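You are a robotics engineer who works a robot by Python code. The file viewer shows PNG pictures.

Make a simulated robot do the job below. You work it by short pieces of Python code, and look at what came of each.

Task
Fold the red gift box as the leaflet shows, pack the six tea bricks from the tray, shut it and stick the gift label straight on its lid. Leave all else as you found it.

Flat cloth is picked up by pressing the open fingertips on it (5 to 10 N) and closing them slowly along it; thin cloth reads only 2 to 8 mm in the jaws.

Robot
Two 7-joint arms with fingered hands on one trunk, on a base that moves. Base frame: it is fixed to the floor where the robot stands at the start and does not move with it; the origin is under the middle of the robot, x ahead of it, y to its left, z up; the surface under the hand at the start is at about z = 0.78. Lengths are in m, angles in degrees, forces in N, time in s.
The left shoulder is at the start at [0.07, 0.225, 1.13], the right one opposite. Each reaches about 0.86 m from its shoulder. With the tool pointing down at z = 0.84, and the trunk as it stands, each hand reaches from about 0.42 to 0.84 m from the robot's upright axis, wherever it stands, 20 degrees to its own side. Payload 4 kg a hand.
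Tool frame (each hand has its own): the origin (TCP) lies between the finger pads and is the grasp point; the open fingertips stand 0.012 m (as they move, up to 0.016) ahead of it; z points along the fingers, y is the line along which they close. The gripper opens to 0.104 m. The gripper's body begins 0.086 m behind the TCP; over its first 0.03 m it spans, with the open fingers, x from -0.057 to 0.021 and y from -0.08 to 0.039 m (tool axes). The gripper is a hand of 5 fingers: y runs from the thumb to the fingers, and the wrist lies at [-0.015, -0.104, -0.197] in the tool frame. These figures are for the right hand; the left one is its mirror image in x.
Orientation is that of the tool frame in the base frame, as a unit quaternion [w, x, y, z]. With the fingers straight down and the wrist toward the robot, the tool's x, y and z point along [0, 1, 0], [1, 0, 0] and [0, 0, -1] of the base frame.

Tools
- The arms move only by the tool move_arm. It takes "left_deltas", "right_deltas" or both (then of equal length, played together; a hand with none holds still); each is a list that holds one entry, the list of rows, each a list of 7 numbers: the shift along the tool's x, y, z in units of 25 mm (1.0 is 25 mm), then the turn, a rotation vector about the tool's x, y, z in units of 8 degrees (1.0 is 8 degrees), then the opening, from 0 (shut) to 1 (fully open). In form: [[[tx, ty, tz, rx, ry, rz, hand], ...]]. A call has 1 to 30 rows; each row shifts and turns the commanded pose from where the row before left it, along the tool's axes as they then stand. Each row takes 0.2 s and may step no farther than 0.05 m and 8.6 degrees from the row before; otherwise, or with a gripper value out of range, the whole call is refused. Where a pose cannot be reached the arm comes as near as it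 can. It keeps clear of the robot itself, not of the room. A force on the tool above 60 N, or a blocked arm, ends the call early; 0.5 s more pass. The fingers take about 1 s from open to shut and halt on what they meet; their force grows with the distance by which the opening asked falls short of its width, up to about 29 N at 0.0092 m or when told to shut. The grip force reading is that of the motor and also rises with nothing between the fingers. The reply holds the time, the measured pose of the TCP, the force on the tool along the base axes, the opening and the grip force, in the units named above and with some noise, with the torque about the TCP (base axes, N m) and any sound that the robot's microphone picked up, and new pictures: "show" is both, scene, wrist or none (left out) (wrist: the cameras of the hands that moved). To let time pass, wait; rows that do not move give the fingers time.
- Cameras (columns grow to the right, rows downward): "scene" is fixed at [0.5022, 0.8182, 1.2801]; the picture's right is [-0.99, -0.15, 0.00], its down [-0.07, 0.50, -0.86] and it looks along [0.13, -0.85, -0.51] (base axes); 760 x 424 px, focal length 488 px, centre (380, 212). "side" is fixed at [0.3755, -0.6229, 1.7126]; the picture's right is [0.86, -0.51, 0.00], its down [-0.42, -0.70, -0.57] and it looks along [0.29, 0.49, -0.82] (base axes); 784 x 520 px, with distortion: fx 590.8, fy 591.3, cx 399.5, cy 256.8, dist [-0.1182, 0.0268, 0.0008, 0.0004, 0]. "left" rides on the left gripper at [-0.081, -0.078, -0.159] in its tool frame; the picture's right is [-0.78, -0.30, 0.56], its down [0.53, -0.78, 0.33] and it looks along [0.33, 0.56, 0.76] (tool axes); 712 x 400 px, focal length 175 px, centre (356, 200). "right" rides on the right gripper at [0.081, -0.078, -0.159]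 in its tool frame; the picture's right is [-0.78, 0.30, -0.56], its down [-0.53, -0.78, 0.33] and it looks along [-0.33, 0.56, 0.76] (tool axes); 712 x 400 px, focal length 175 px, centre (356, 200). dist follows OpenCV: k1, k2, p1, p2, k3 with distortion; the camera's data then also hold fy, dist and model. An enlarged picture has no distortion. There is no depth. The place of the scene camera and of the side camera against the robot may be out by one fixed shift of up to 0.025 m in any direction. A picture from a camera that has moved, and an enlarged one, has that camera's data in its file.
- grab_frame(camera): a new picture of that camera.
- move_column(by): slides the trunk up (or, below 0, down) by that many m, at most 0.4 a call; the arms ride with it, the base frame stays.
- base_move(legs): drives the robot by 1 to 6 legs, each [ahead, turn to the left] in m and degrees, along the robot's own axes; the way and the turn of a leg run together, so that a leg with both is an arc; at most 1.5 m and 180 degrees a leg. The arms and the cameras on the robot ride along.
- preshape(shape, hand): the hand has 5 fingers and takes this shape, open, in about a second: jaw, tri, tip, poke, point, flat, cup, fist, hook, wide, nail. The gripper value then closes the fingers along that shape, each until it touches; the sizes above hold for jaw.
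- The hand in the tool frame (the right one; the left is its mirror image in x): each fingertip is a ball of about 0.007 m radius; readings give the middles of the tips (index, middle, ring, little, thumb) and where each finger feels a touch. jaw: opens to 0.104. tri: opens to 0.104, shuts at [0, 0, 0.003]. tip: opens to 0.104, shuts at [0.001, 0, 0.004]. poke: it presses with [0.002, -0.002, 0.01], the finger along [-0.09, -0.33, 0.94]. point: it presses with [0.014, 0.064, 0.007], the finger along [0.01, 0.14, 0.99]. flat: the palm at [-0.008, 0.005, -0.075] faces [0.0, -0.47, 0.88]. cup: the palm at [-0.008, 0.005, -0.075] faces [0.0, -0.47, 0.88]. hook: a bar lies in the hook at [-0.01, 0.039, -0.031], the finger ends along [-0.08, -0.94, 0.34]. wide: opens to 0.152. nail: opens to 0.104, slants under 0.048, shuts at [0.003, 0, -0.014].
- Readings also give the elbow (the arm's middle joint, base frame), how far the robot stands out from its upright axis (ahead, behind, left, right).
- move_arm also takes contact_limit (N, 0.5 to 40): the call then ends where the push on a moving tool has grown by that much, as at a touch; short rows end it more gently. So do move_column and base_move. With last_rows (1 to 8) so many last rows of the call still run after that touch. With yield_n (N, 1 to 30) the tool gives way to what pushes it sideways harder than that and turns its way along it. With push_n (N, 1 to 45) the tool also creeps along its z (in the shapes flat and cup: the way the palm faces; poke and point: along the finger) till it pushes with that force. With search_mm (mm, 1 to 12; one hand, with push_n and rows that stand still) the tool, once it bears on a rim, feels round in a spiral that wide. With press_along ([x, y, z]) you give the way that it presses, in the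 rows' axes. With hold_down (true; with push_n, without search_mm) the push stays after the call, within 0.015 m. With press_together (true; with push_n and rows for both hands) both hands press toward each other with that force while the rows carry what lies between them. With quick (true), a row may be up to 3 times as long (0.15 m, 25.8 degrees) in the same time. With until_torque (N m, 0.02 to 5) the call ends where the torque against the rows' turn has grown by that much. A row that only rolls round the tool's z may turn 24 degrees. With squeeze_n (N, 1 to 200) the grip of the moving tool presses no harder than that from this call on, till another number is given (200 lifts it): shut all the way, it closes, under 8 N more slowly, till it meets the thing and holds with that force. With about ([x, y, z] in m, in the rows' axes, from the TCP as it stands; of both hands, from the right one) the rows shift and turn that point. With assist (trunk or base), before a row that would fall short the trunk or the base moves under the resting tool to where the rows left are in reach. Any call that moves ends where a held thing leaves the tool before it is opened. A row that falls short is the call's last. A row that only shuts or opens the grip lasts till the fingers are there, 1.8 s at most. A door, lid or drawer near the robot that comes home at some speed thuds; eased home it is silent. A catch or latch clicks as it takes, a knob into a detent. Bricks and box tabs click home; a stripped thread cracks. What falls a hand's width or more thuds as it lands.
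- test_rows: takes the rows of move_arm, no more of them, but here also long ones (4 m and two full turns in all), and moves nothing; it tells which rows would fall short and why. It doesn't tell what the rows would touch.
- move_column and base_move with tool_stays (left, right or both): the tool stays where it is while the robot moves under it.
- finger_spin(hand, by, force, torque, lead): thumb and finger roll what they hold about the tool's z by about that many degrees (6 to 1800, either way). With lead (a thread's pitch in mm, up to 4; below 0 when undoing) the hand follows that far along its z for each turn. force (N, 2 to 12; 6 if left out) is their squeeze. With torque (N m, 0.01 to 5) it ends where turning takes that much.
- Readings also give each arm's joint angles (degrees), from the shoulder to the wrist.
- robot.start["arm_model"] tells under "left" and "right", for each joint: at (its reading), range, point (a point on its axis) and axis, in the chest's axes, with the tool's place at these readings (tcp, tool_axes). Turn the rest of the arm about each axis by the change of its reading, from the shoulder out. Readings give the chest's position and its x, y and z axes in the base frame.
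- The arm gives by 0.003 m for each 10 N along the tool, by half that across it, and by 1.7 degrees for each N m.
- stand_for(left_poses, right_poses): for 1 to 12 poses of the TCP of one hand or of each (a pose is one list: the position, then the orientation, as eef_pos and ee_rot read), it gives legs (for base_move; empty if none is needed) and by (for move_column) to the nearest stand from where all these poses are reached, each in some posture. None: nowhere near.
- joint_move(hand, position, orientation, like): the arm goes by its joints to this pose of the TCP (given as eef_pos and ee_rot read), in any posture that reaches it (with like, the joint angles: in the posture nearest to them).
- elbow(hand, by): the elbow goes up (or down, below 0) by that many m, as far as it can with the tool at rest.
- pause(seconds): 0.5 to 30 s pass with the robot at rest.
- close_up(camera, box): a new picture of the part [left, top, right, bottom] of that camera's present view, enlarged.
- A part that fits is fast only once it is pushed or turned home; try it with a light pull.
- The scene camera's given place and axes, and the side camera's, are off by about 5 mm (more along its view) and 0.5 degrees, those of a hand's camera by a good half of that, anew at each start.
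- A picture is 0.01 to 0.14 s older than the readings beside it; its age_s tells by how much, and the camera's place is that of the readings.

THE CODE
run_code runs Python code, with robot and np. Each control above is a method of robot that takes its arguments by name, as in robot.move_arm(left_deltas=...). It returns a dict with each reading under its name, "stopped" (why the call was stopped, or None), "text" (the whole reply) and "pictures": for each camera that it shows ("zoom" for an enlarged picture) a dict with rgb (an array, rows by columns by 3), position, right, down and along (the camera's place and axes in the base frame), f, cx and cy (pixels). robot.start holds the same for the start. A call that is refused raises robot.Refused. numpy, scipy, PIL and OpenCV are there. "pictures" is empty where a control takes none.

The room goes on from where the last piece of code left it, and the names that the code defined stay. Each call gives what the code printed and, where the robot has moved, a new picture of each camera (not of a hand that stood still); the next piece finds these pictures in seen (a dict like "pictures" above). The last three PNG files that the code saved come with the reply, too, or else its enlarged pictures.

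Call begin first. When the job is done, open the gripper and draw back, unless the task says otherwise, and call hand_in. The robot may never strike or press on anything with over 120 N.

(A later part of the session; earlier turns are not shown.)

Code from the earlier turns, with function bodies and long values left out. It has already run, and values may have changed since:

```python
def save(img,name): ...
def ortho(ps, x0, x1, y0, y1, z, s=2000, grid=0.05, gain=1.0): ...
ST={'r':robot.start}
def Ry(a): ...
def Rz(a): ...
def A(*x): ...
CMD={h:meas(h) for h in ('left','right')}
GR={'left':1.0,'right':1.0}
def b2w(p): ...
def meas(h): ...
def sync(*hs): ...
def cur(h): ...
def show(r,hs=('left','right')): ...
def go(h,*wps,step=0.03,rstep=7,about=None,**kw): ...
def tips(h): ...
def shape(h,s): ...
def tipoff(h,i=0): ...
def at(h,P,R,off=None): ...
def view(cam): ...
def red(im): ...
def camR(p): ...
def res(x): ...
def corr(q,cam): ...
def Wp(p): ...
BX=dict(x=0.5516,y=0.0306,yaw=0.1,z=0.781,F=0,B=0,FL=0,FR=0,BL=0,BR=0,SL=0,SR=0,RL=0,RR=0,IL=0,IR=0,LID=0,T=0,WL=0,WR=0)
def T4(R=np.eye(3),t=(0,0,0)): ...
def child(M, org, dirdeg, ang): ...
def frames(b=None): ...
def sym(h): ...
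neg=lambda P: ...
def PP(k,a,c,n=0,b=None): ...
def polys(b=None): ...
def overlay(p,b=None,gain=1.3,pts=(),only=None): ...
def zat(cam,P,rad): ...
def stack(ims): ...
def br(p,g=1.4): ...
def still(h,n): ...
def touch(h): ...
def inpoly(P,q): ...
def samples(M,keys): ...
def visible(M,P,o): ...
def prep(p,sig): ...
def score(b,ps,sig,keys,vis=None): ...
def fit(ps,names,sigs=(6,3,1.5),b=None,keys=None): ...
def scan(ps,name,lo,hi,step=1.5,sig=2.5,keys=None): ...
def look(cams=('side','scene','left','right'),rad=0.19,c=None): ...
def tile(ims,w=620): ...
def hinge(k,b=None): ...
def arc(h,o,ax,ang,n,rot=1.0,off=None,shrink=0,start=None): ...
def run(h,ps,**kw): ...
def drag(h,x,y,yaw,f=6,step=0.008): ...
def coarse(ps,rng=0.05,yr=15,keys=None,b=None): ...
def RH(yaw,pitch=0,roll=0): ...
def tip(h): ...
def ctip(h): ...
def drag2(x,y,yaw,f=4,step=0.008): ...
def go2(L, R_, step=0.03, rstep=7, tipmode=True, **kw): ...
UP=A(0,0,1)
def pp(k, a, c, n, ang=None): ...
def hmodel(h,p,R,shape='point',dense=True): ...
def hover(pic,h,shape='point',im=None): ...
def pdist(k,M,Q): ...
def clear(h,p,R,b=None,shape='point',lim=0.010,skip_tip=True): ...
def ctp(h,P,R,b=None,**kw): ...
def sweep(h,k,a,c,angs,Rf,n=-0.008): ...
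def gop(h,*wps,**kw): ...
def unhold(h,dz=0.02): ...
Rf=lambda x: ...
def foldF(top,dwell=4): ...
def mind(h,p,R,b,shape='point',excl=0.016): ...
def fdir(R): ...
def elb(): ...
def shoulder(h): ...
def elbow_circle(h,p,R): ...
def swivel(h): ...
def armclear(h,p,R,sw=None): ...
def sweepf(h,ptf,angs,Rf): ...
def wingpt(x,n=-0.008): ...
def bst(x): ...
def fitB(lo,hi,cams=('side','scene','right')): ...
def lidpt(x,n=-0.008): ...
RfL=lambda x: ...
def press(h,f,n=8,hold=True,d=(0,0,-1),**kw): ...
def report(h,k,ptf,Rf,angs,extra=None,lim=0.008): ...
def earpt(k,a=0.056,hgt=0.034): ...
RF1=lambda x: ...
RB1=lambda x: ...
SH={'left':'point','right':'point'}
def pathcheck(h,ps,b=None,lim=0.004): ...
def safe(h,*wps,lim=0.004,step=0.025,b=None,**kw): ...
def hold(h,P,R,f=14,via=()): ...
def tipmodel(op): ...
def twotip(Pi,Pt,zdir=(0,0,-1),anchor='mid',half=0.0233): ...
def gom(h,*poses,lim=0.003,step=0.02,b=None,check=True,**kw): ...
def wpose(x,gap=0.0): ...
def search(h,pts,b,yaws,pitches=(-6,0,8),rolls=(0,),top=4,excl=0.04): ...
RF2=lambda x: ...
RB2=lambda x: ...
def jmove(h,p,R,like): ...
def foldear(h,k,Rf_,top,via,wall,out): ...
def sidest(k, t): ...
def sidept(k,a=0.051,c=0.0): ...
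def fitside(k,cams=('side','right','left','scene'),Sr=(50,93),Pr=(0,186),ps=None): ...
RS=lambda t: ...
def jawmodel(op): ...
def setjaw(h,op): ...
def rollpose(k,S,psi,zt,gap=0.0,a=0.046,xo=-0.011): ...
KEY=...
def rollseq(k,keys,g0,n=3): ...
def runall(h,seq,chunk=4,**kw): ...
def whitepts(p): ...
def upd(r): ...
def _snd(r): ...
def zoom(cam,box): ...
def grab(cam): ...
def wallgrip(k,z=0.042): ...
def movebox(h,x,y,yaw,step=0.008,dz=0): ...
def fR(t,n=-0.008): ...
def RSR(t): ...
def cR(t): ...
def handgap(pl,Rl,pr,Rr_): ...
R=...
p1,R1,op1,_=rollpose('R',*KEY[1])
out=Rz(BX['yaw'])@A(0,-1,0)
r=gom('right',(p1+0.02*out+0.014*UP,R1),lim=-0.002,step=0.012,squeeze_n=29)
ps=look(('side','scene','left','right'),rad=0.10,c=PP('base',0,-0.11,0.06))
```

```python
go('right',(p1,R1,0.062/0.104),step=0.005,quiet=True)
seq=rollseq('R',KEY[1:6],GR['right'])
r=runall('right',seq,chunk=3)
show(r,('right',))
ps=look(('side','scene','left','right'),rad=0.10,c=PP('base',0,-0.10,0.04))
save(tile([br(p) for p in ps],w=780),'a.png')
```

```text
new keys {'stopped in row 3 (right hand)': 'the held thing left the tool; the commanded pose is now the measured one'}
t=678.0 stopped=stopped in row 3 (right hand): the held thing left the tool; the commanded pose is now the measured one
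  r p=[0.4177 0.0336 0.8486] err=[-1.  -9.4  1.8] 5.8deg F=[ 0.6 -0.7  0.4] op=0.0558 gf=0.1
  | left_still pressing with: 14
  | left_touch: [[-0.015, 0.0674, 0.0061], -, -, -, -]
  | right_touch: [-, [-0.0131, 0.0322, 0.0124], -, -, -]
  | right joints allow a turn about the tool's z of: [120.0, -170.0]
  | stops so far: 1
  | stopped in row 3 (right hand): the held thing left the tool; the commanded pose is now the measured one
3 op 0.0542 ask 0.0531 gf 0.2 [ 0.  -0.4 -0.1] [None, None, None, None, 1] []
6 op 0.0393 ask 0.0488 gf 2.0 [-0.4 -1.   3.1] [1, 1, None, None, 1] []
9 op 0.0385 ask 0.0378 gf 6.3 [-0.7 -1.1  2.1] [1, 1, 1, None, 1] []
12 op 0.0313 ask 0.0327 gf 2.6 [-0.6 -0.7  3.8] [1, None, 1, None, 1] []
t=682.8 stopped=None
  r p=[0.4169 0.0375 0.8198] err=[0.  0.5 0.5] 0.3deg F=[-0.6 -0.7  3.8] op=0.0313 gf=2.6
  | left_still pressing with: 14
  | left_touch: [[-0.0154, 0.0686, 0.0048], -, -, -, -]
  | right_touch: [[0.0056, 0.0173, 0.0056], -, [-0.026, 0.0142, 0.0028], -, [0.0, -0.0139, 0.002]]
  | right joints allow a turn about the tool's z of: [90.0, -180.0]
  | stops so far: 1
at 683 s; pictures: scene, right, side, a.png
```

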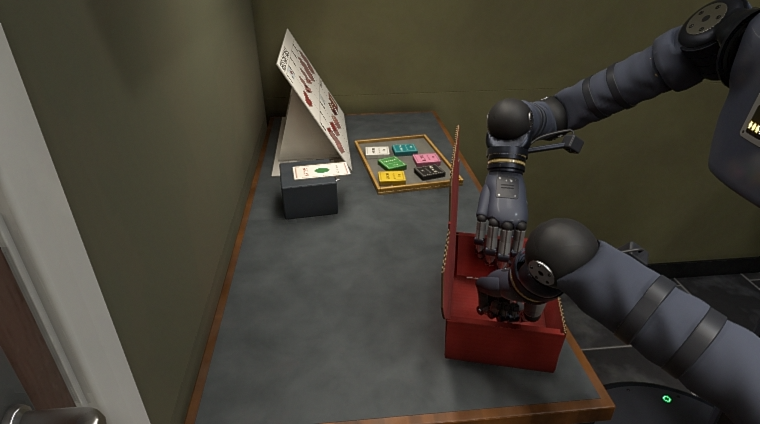

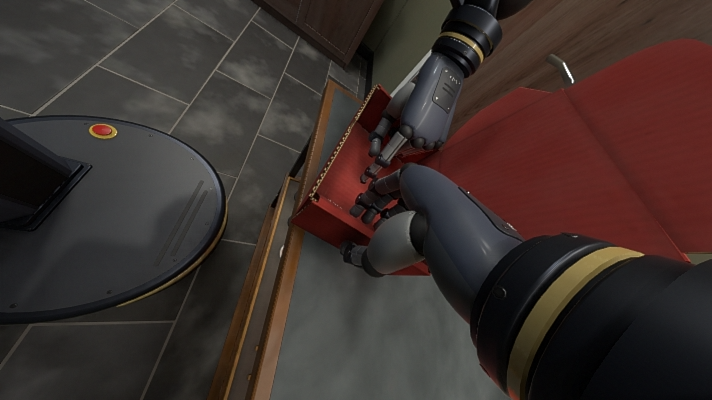

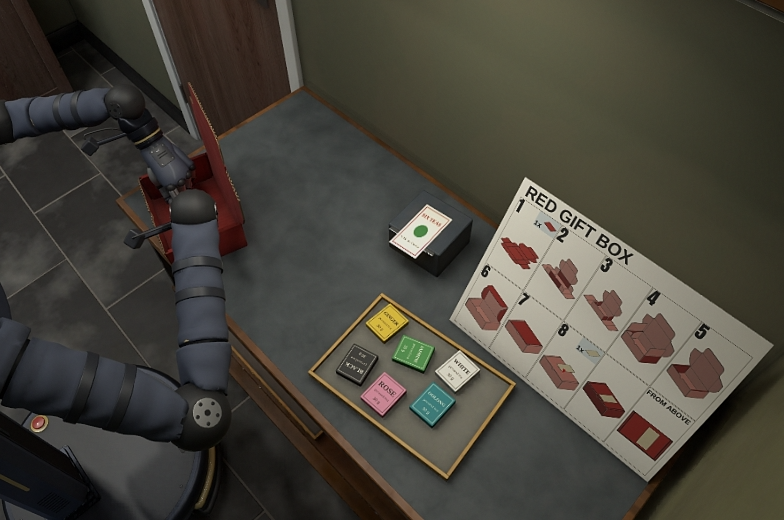

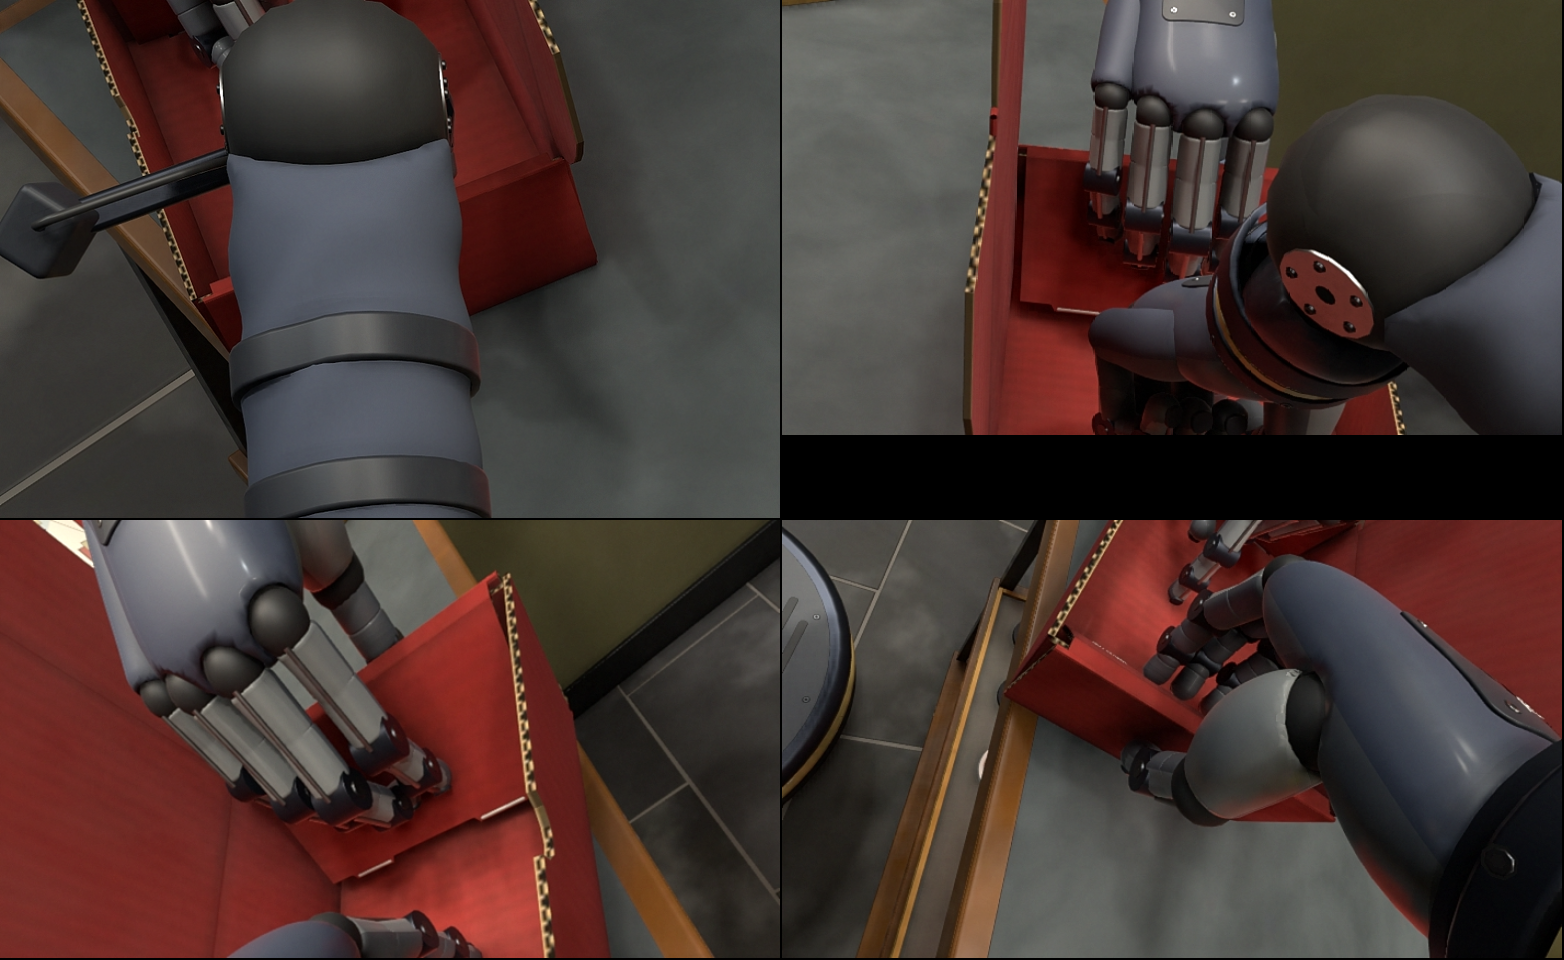

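```python
p6,R6,op6,_=rollpose('R',*KEY[6]);p7,R7,op7,_=rollpose('R',*KEY[7])
r=run('right',[(CMD['right'][0]+(p6-CMD['right'][0])*t,R6,g/0.104) for t,g in ((0.33,0.028),(0.66,0.024),(1,0.020))],quiet=True)
print(r['right_opening'],r['right_grip_force'],b2w(r['right_force']).round(1))
pe=A(p7[0],p7[1],0.8135)
r=run('right',[(p6+(pe-p6)*t,R6,g/0.104) for t,g in ((0.25,0.016),(0.5,0.012),(0.75,0.006),(1,0.0))]+[(pe,R6,0)]*4,squeeze_n=29)
print(r['text'][-900:])
ps=look(('side','scene','left','right'),rad=0.10,c=PP('base',0,-0.10,0.04))
save(tile([br(p) for p in ps],w=780),'a.png')
```

```text
0.024 19.7 [-0.6 -1.  10.4]
t=685.9 stopped=None
  r p=[0.4163 0.0285 0.8159] err=[2.3 1.7 2.4] 0.7deg F=[2.6 5.  7. ] op=0.0206 gf=28.4
  | left_mean force: [0.62, 3.06, 13.94]
  | left_still pressing with: 14
  | left_touch: [[-0.0146, 0.068, 0.005], -, -, -, -]
  | right_mean force: [1.4, 4.34, 7.6]
  | right_touch: [[0.0067, 0.0145, 0.0054], [-0.0118, 0.015, 0.0065], [-0.0272, 0.0134, 0.0023], -, [-0.0001, -0.0074, 0.0006]]
  | right joints allow a turn about the tool's z of: [90.0, -180.0]
  | stops so far: 1
8, 1.0, -0.025]
right_force: [1.3, 5.5, 7.0]
right_mean force: [1.4, 4.34, 7.6]
right_torque: [0.15, 0.0, 0.06]
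right_opening: 0.0206
right_grip_force: 28.4
right_shape: jaw
right_fingertips: [[0.0068, 0.0177, 0.0034], [-0.0106, 0.0187, 0.0034], [-0.0271, 0.0168, -0.0006], [-0.0433, 0.0165, -0.012], [0.001, -0.0123, 0.0002]]
right_touch: [[0.0067, 0.0145, 0.0054], [-0.0118, 0.015, 0.0065], [-0.0272, 0.0134, 0.0023], -, [-0.0001, -0.0074, 0.0006]]
right_joint angles: [39.9, 38.8, -48.9, 114.6, 67.4, -75.1, -17.8]
right_elbow: [0.2943, -0.2419, 0.9345]
right joints allow a turn about the tool's z of: [90.0, -180.0]
trunk travel left (down, up): [-0.625, 0.315]
robot x, y, heading: [-0.0519, 0.1091, 13.6]
stands out: [0.541, 0.27, 0.474, 0.497]
chest position: [-0.0534, 0.1097, 1.1298]
chest axes: [[0.9728, 0.2315, 0.0013], [-0.2315, 0.9728, -0.0011], [-0.0015, 0.0007, 1.0]]
stops so far: 1
at 686 s; pictures: scene, right, side, a.png
```

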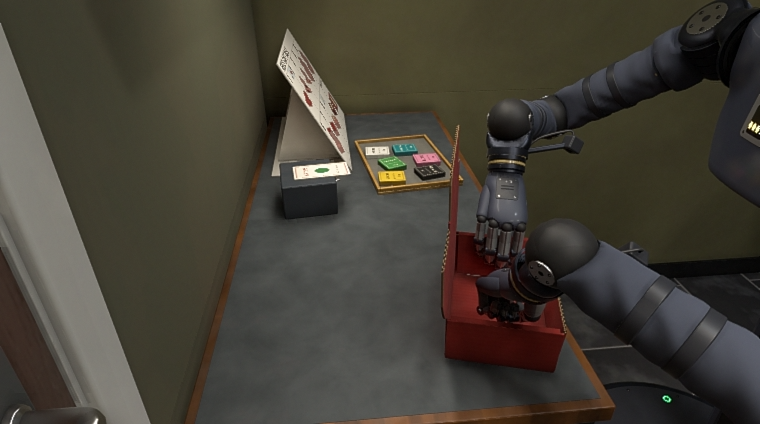

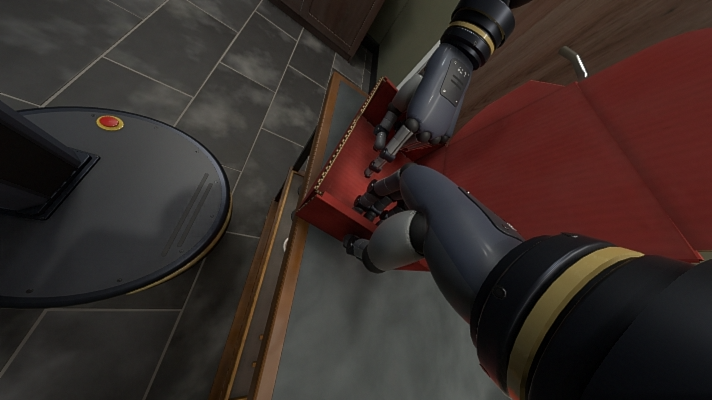

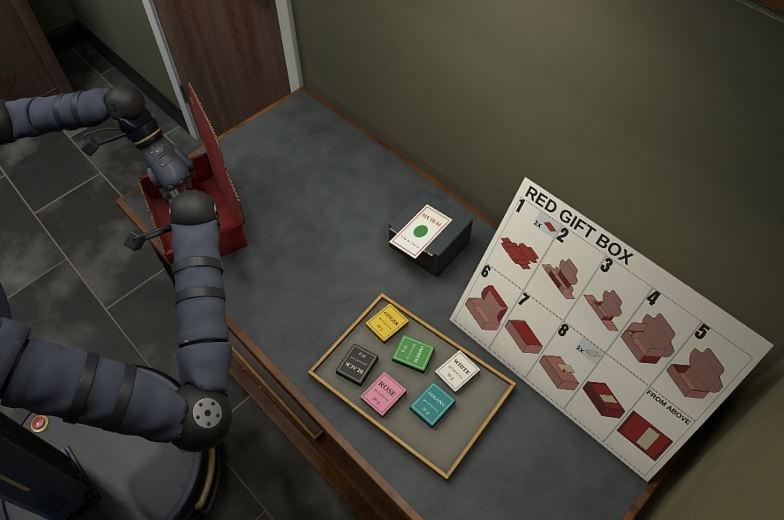

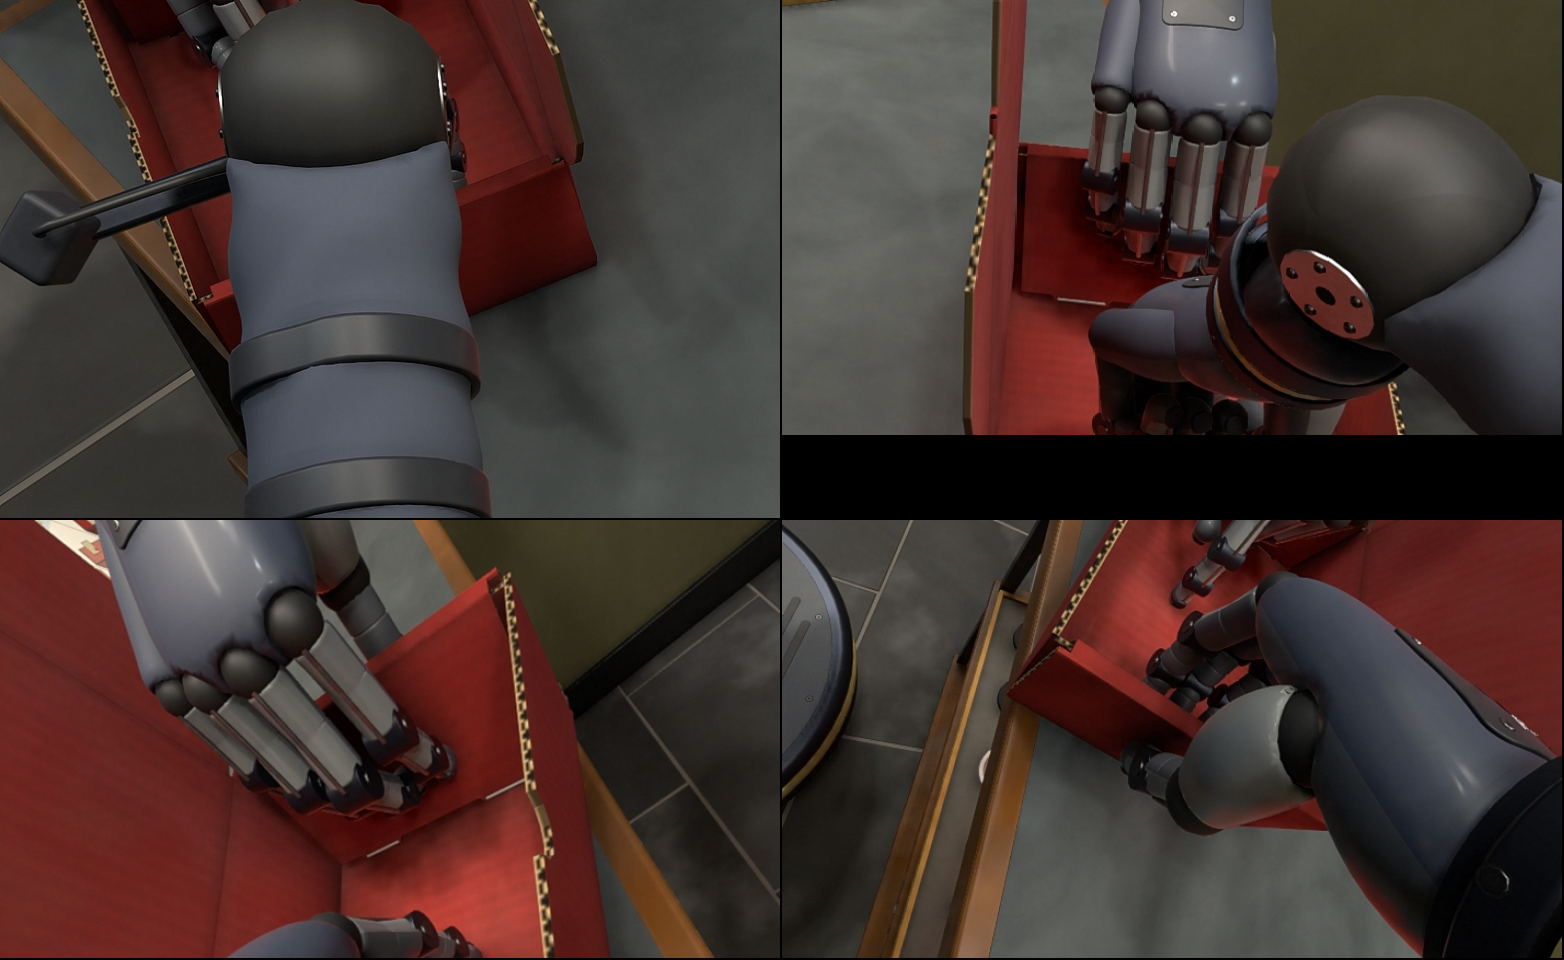

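```python
for dz in (0.002,0.0035,0.005):
    r=run('right',[(pe+dz*UP,R6,0)]*5,quiet=True)
    print(dz,r['right_opening'],r['right_grip_force'],b2w(r['right_force']).round(1),b2w(r['left_force']).round(1),r['stopped'])
    if r['right_opening']<0.013: break
ps=look(('side','scene','left','right'),rad=0.10,c=PP('base',0,-0.10,0.04))
save(tile([br(p) for p in ps],w=780),'a.png')
```

```text
0.002 0.0169 28.7 [-2.2 -4.8  3.6] [ 0.5  2.5 14. ] None
  !! t=688.8 heard: click, click
  new keys {'heard': 'click, click'}
0.0035 0.013 29.1 [-0.2 -3.7  0.6] [ 1.9  2.1 13.7] None
0.005 0.0103 29.3 [ 0.8 -3.9 -0.2] [ 0.4  1.3 15.5] None
at 690 s; pictures: scene, right, side, a.png
```

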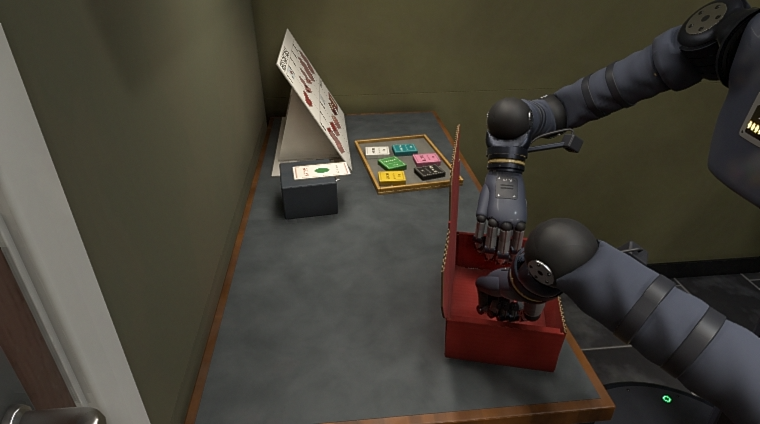

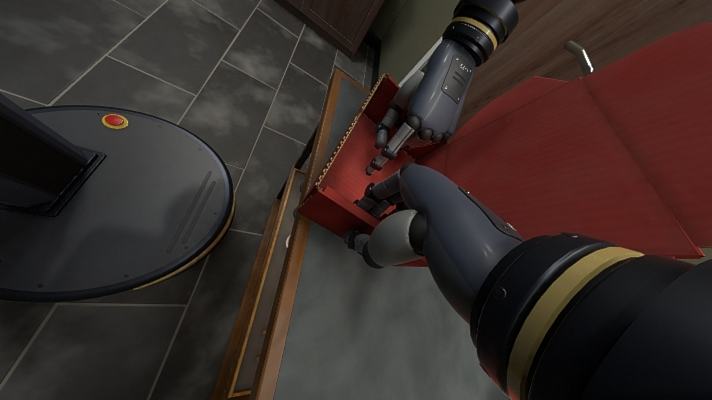

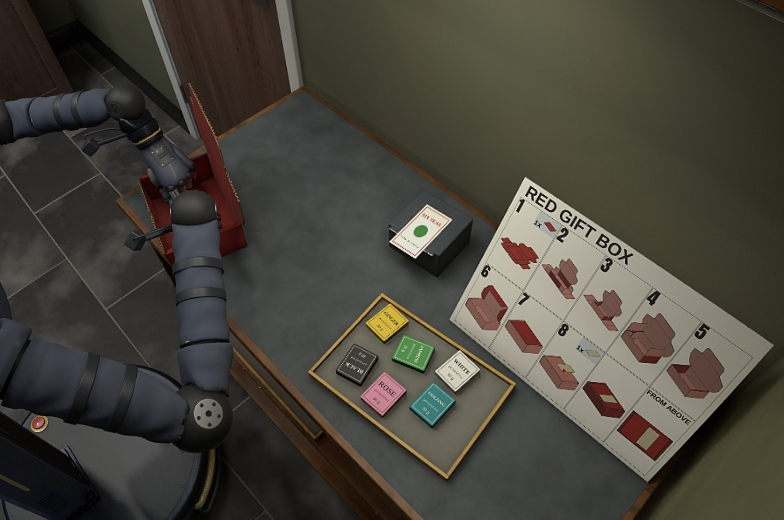

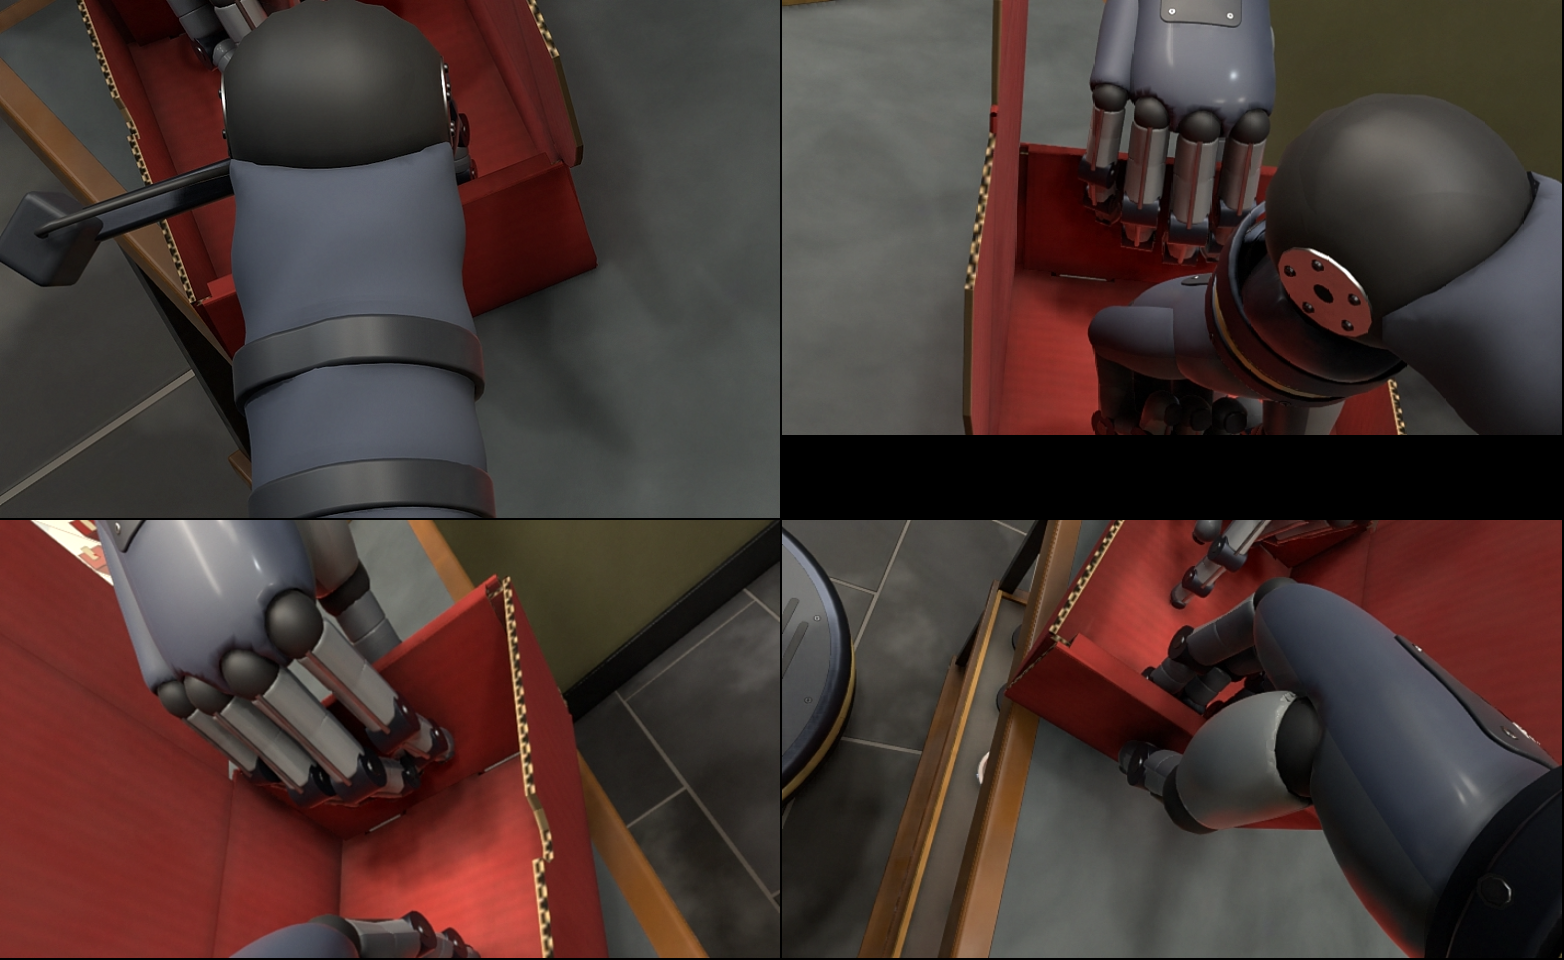

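```python
r=upd(robot.pause(seconds=8))
BX.update(SR=89.5,RR=90,IR=88)
unhold('left',0.03)
safe('left',(ctip('left')+0.10*UP,),(A(0.40,0.25,0.95),RH(-50,10)))
sync('right');print(meas('right'),b2w(ST['r']['right_force']).round(1))
ps=look(('side','scene','left'),rad=0.2);fit(ps,['x','y','yaw','F','B','LID'],sigs=(3,1.5))
r=movebox('right',0.49,0.06,-6,dz=0.001)
ps=look(('side','scene','left'),rad=0.2);fit(ps,['x','y','yaw'],sigs=(8,4,1.5))
save(tile([overlay(p) for p in ps],w=780),'a.png')
```

```text
(array([0.415 , 0.026 , 0.8164]), array([[-0.9618,  0.2729, -0.0236],
       [ 0.2738,  0.96  , -0.0579],
       [ 0.0068, -0.0621, -0.998 ]])) [-0.2 -0.4 -0.3]
{'x': 0.4604, 'y': 0.1252, 'yaw': -19.0, 'F': 85.8, 'B': 90.4, 'LID': -3.2}
every row is in reach {'elbow': array([ 0.232, -0.311,  0.949]), 'table': 0.143, 'reach': 0.449}
t=704.3 stopped=None
  r p=[ 0.4659 -0.0458  0.8176] err=[-2.2  1.1  0.2] 0.3deg F=[-0.2  0.6  0.1] op=0.0090 gf=29.3
  | right_touch: [[0.0056, 0.007, 0.0029], [-0.0102, 0.0052, 0.002], [-0.0261, 0.003, -0.0033], -, [0.001, -0.0034, 0.0013]]
  | right joints allow a turn about the tool's z of: [120.0, -150.0]
  | stops so far: 1
{'x': 0.4968, 'y': 0.059, 'yaw': -9.1}
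at 704 s; pictures: scene, right, left, side, a.png
```

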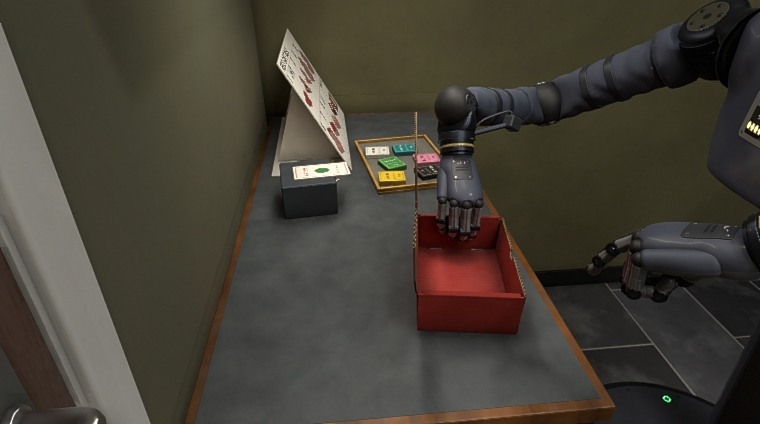

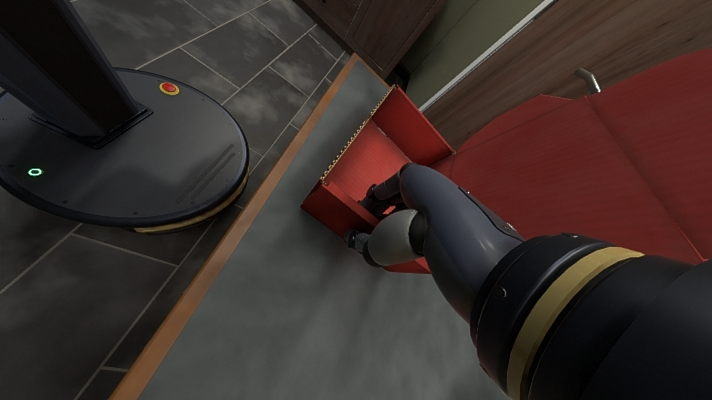

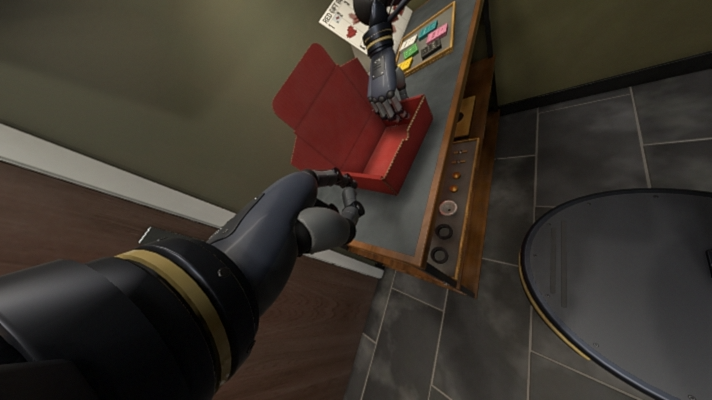

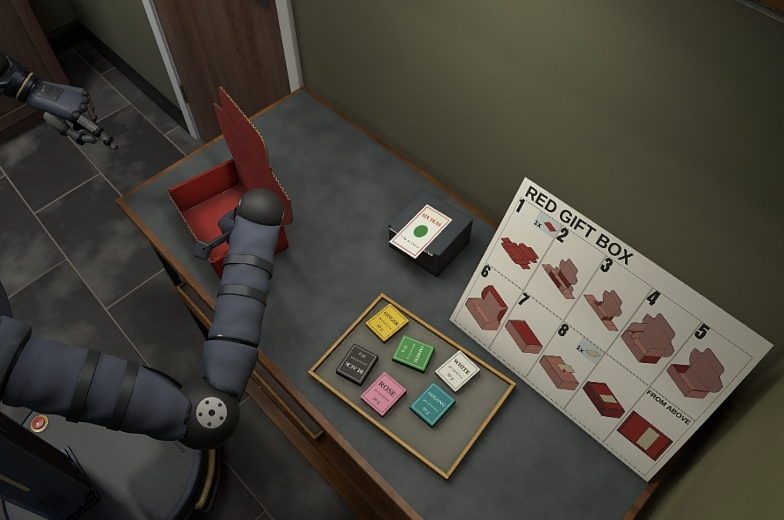

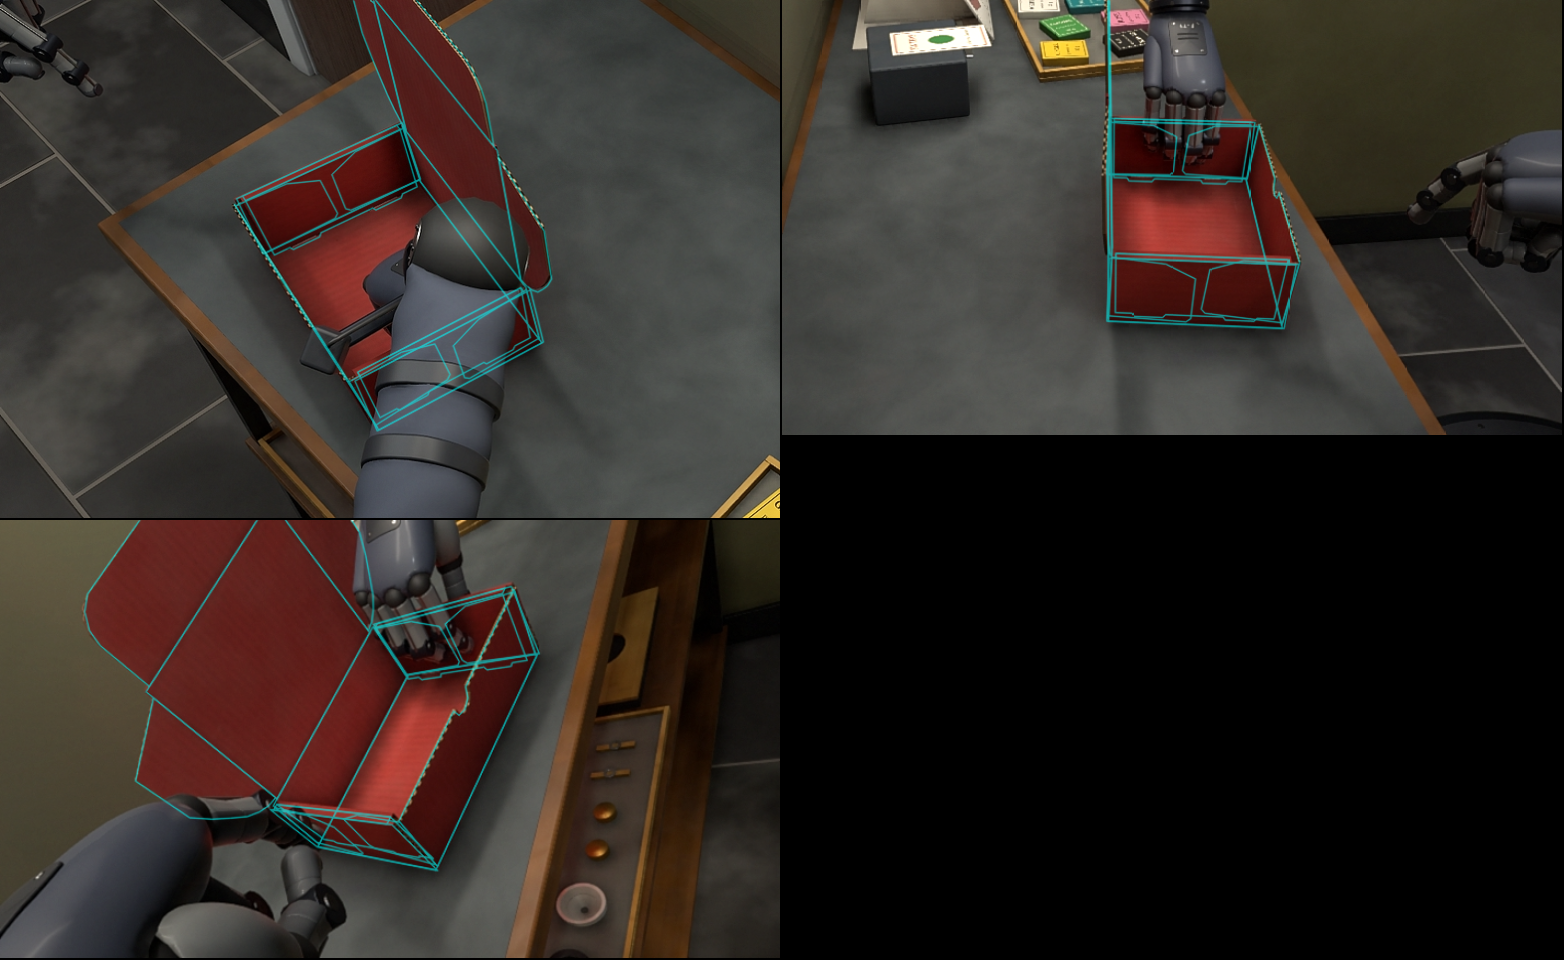

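```python
pz=zat('side',A(0.50,-0.40,0.79),0.17)
pz2=zat('scene',A(0.50,-0.40,0.79),0.12)
save(ortho([pz],0.36,0.68,-0.62,-0.20,0.80,s=2800,grid=0.02,gain=1.2),'a.png')
save(br(pz2),'b.png')
pw=grab('side')
save(ortho([pw],0.33,0.92,-0.62,0.33,0.78,s=1400,grid=0.05,gain=1.2),'c.png')
```

```text
at 704 s; pictures: a.png, b.png, c.png
```

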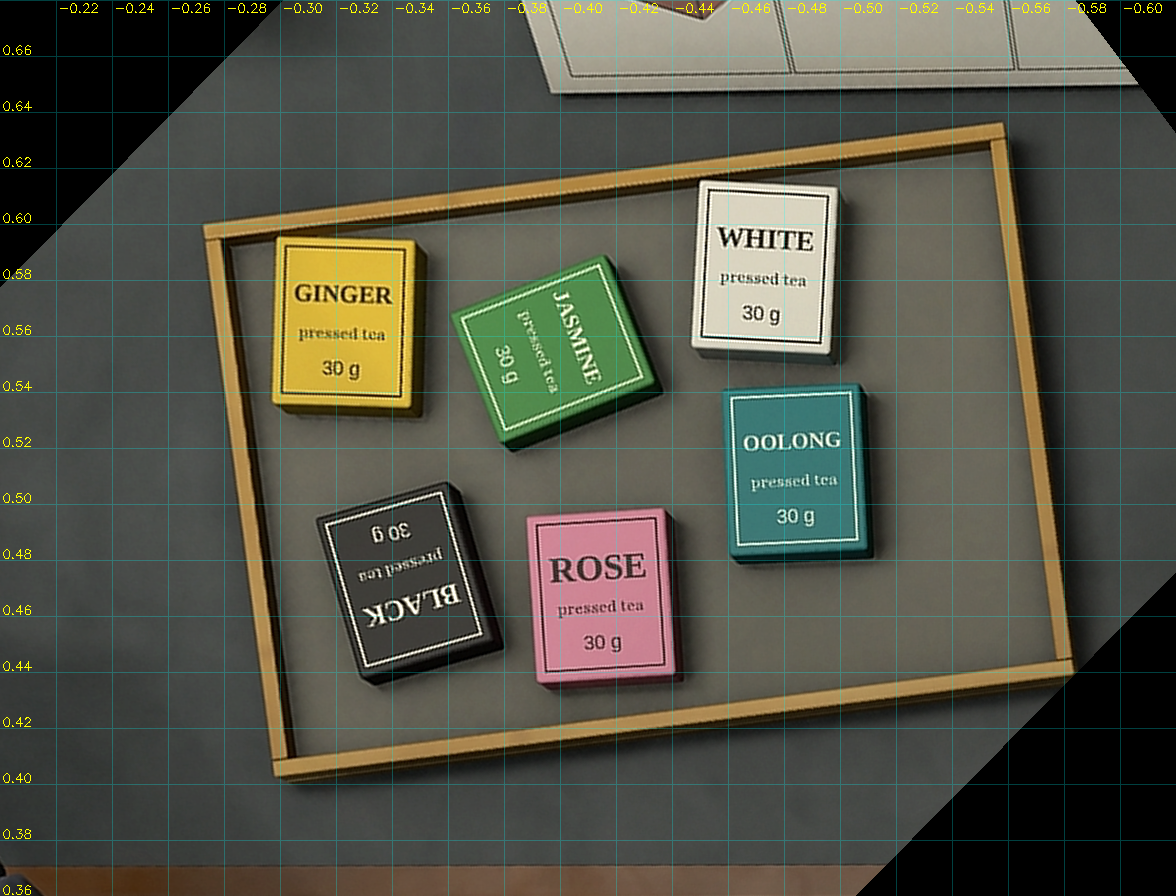

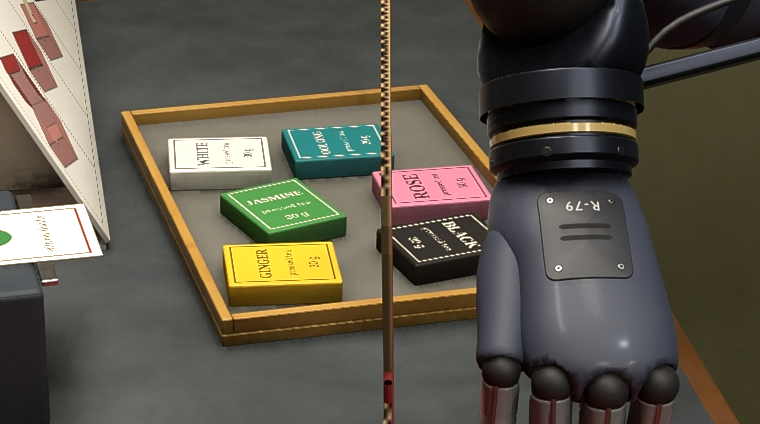

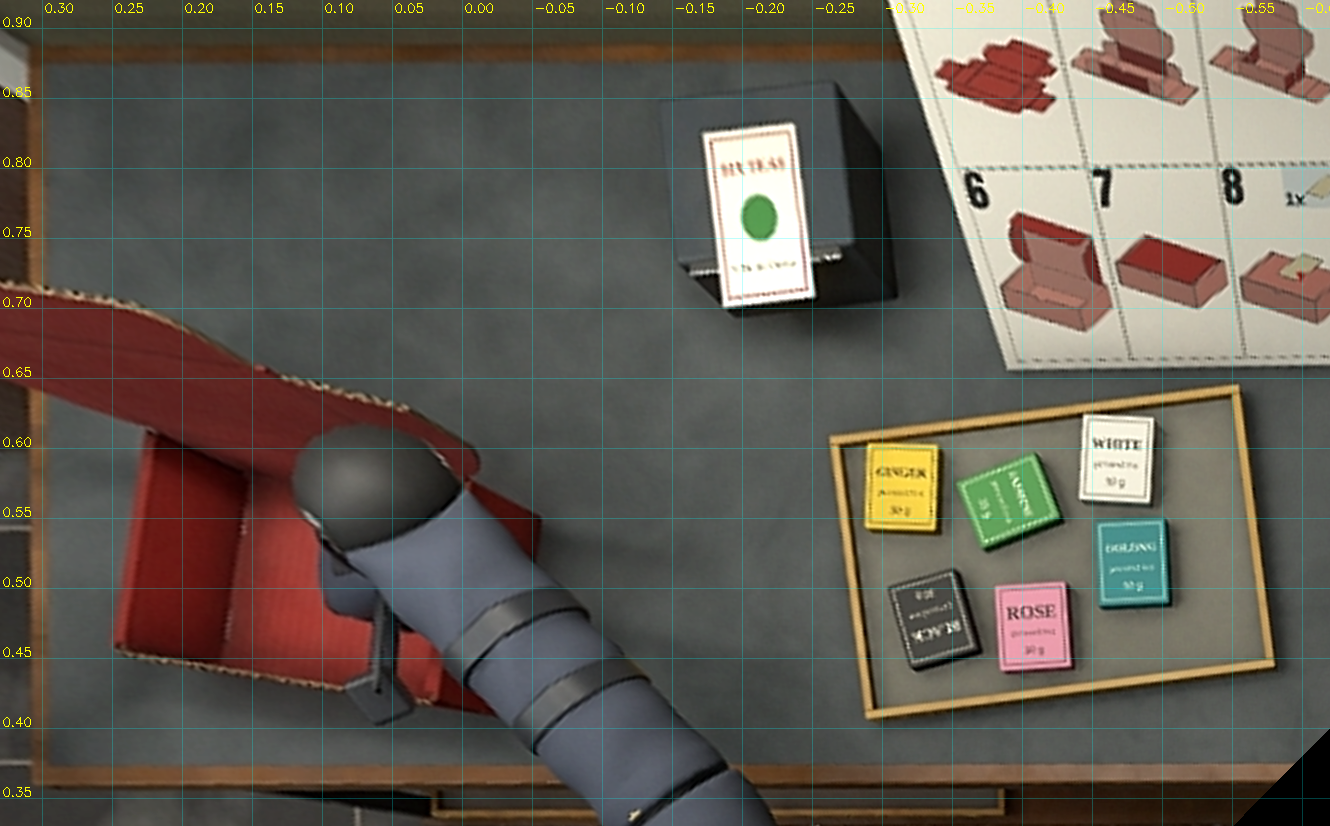

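```python
r=movebox('right',0.487,-0.015,1.5)
ps=look(('side','scene','left'),rad=0.2);fit(ps,['x','y','yaw'],sigs=(8,4,1.5))
sync('right');p,R=CMD['right']
r=run('right',[(p,R,0.3)]*2,quiet=True)
r=go('right',(p+0.13*UP,R,0.3),step=0.015,quiet=True)
setjaw('right',0.031)
ps=look(('side','scene','left','right'),rad=0.17);fit(ps,['x','y','yaw','F','B','LID','SR','SL'],sigs=(3,1.5))
save(tile([br(p) for p in ps],w=780),'a.png'); elb()
```

```text
every row is in reach {'elbow': array([ 0.226, -0.335,  0.97 ]), 'table': 0.157, 'reach': 0.485}
t=706.8 stopped=None
  r p=[ 0.4765 -0.125   0.8185] err=[-1.7 -0.7  1.1] 0.3deg F=[1.1 0.6 0.2] op=0.0089 gf=28.4
  | right_touch: [[0.006, 0.0071, 0.0034], [-0.0104, 0.005, 0.0029], [-0.0262, 0.0033, -0.0028], -, [0.0005, -0.0027, 0.0002]]
  | right joints allow a turn about the tool's z of: [140.0, -120.0]
  | stops so far: 1
{'x': 0.4859, 'y': -0.0149, 'yaw': 1.7}
  !! t=708.2 heard: click, click, click, click
{'x': 0.4855, 'y': -0.0172, 'yaw': 1.5, 'F': 87.4, 'B': 89.0, 'LID': -2.0, 'SR': 88.9, 'SL': 88.4}
elbows [0.109 0.658 1.051] [ 0.255 -0.341  1.018]
at 710 s; pictures: scene, right, side, a.png
```

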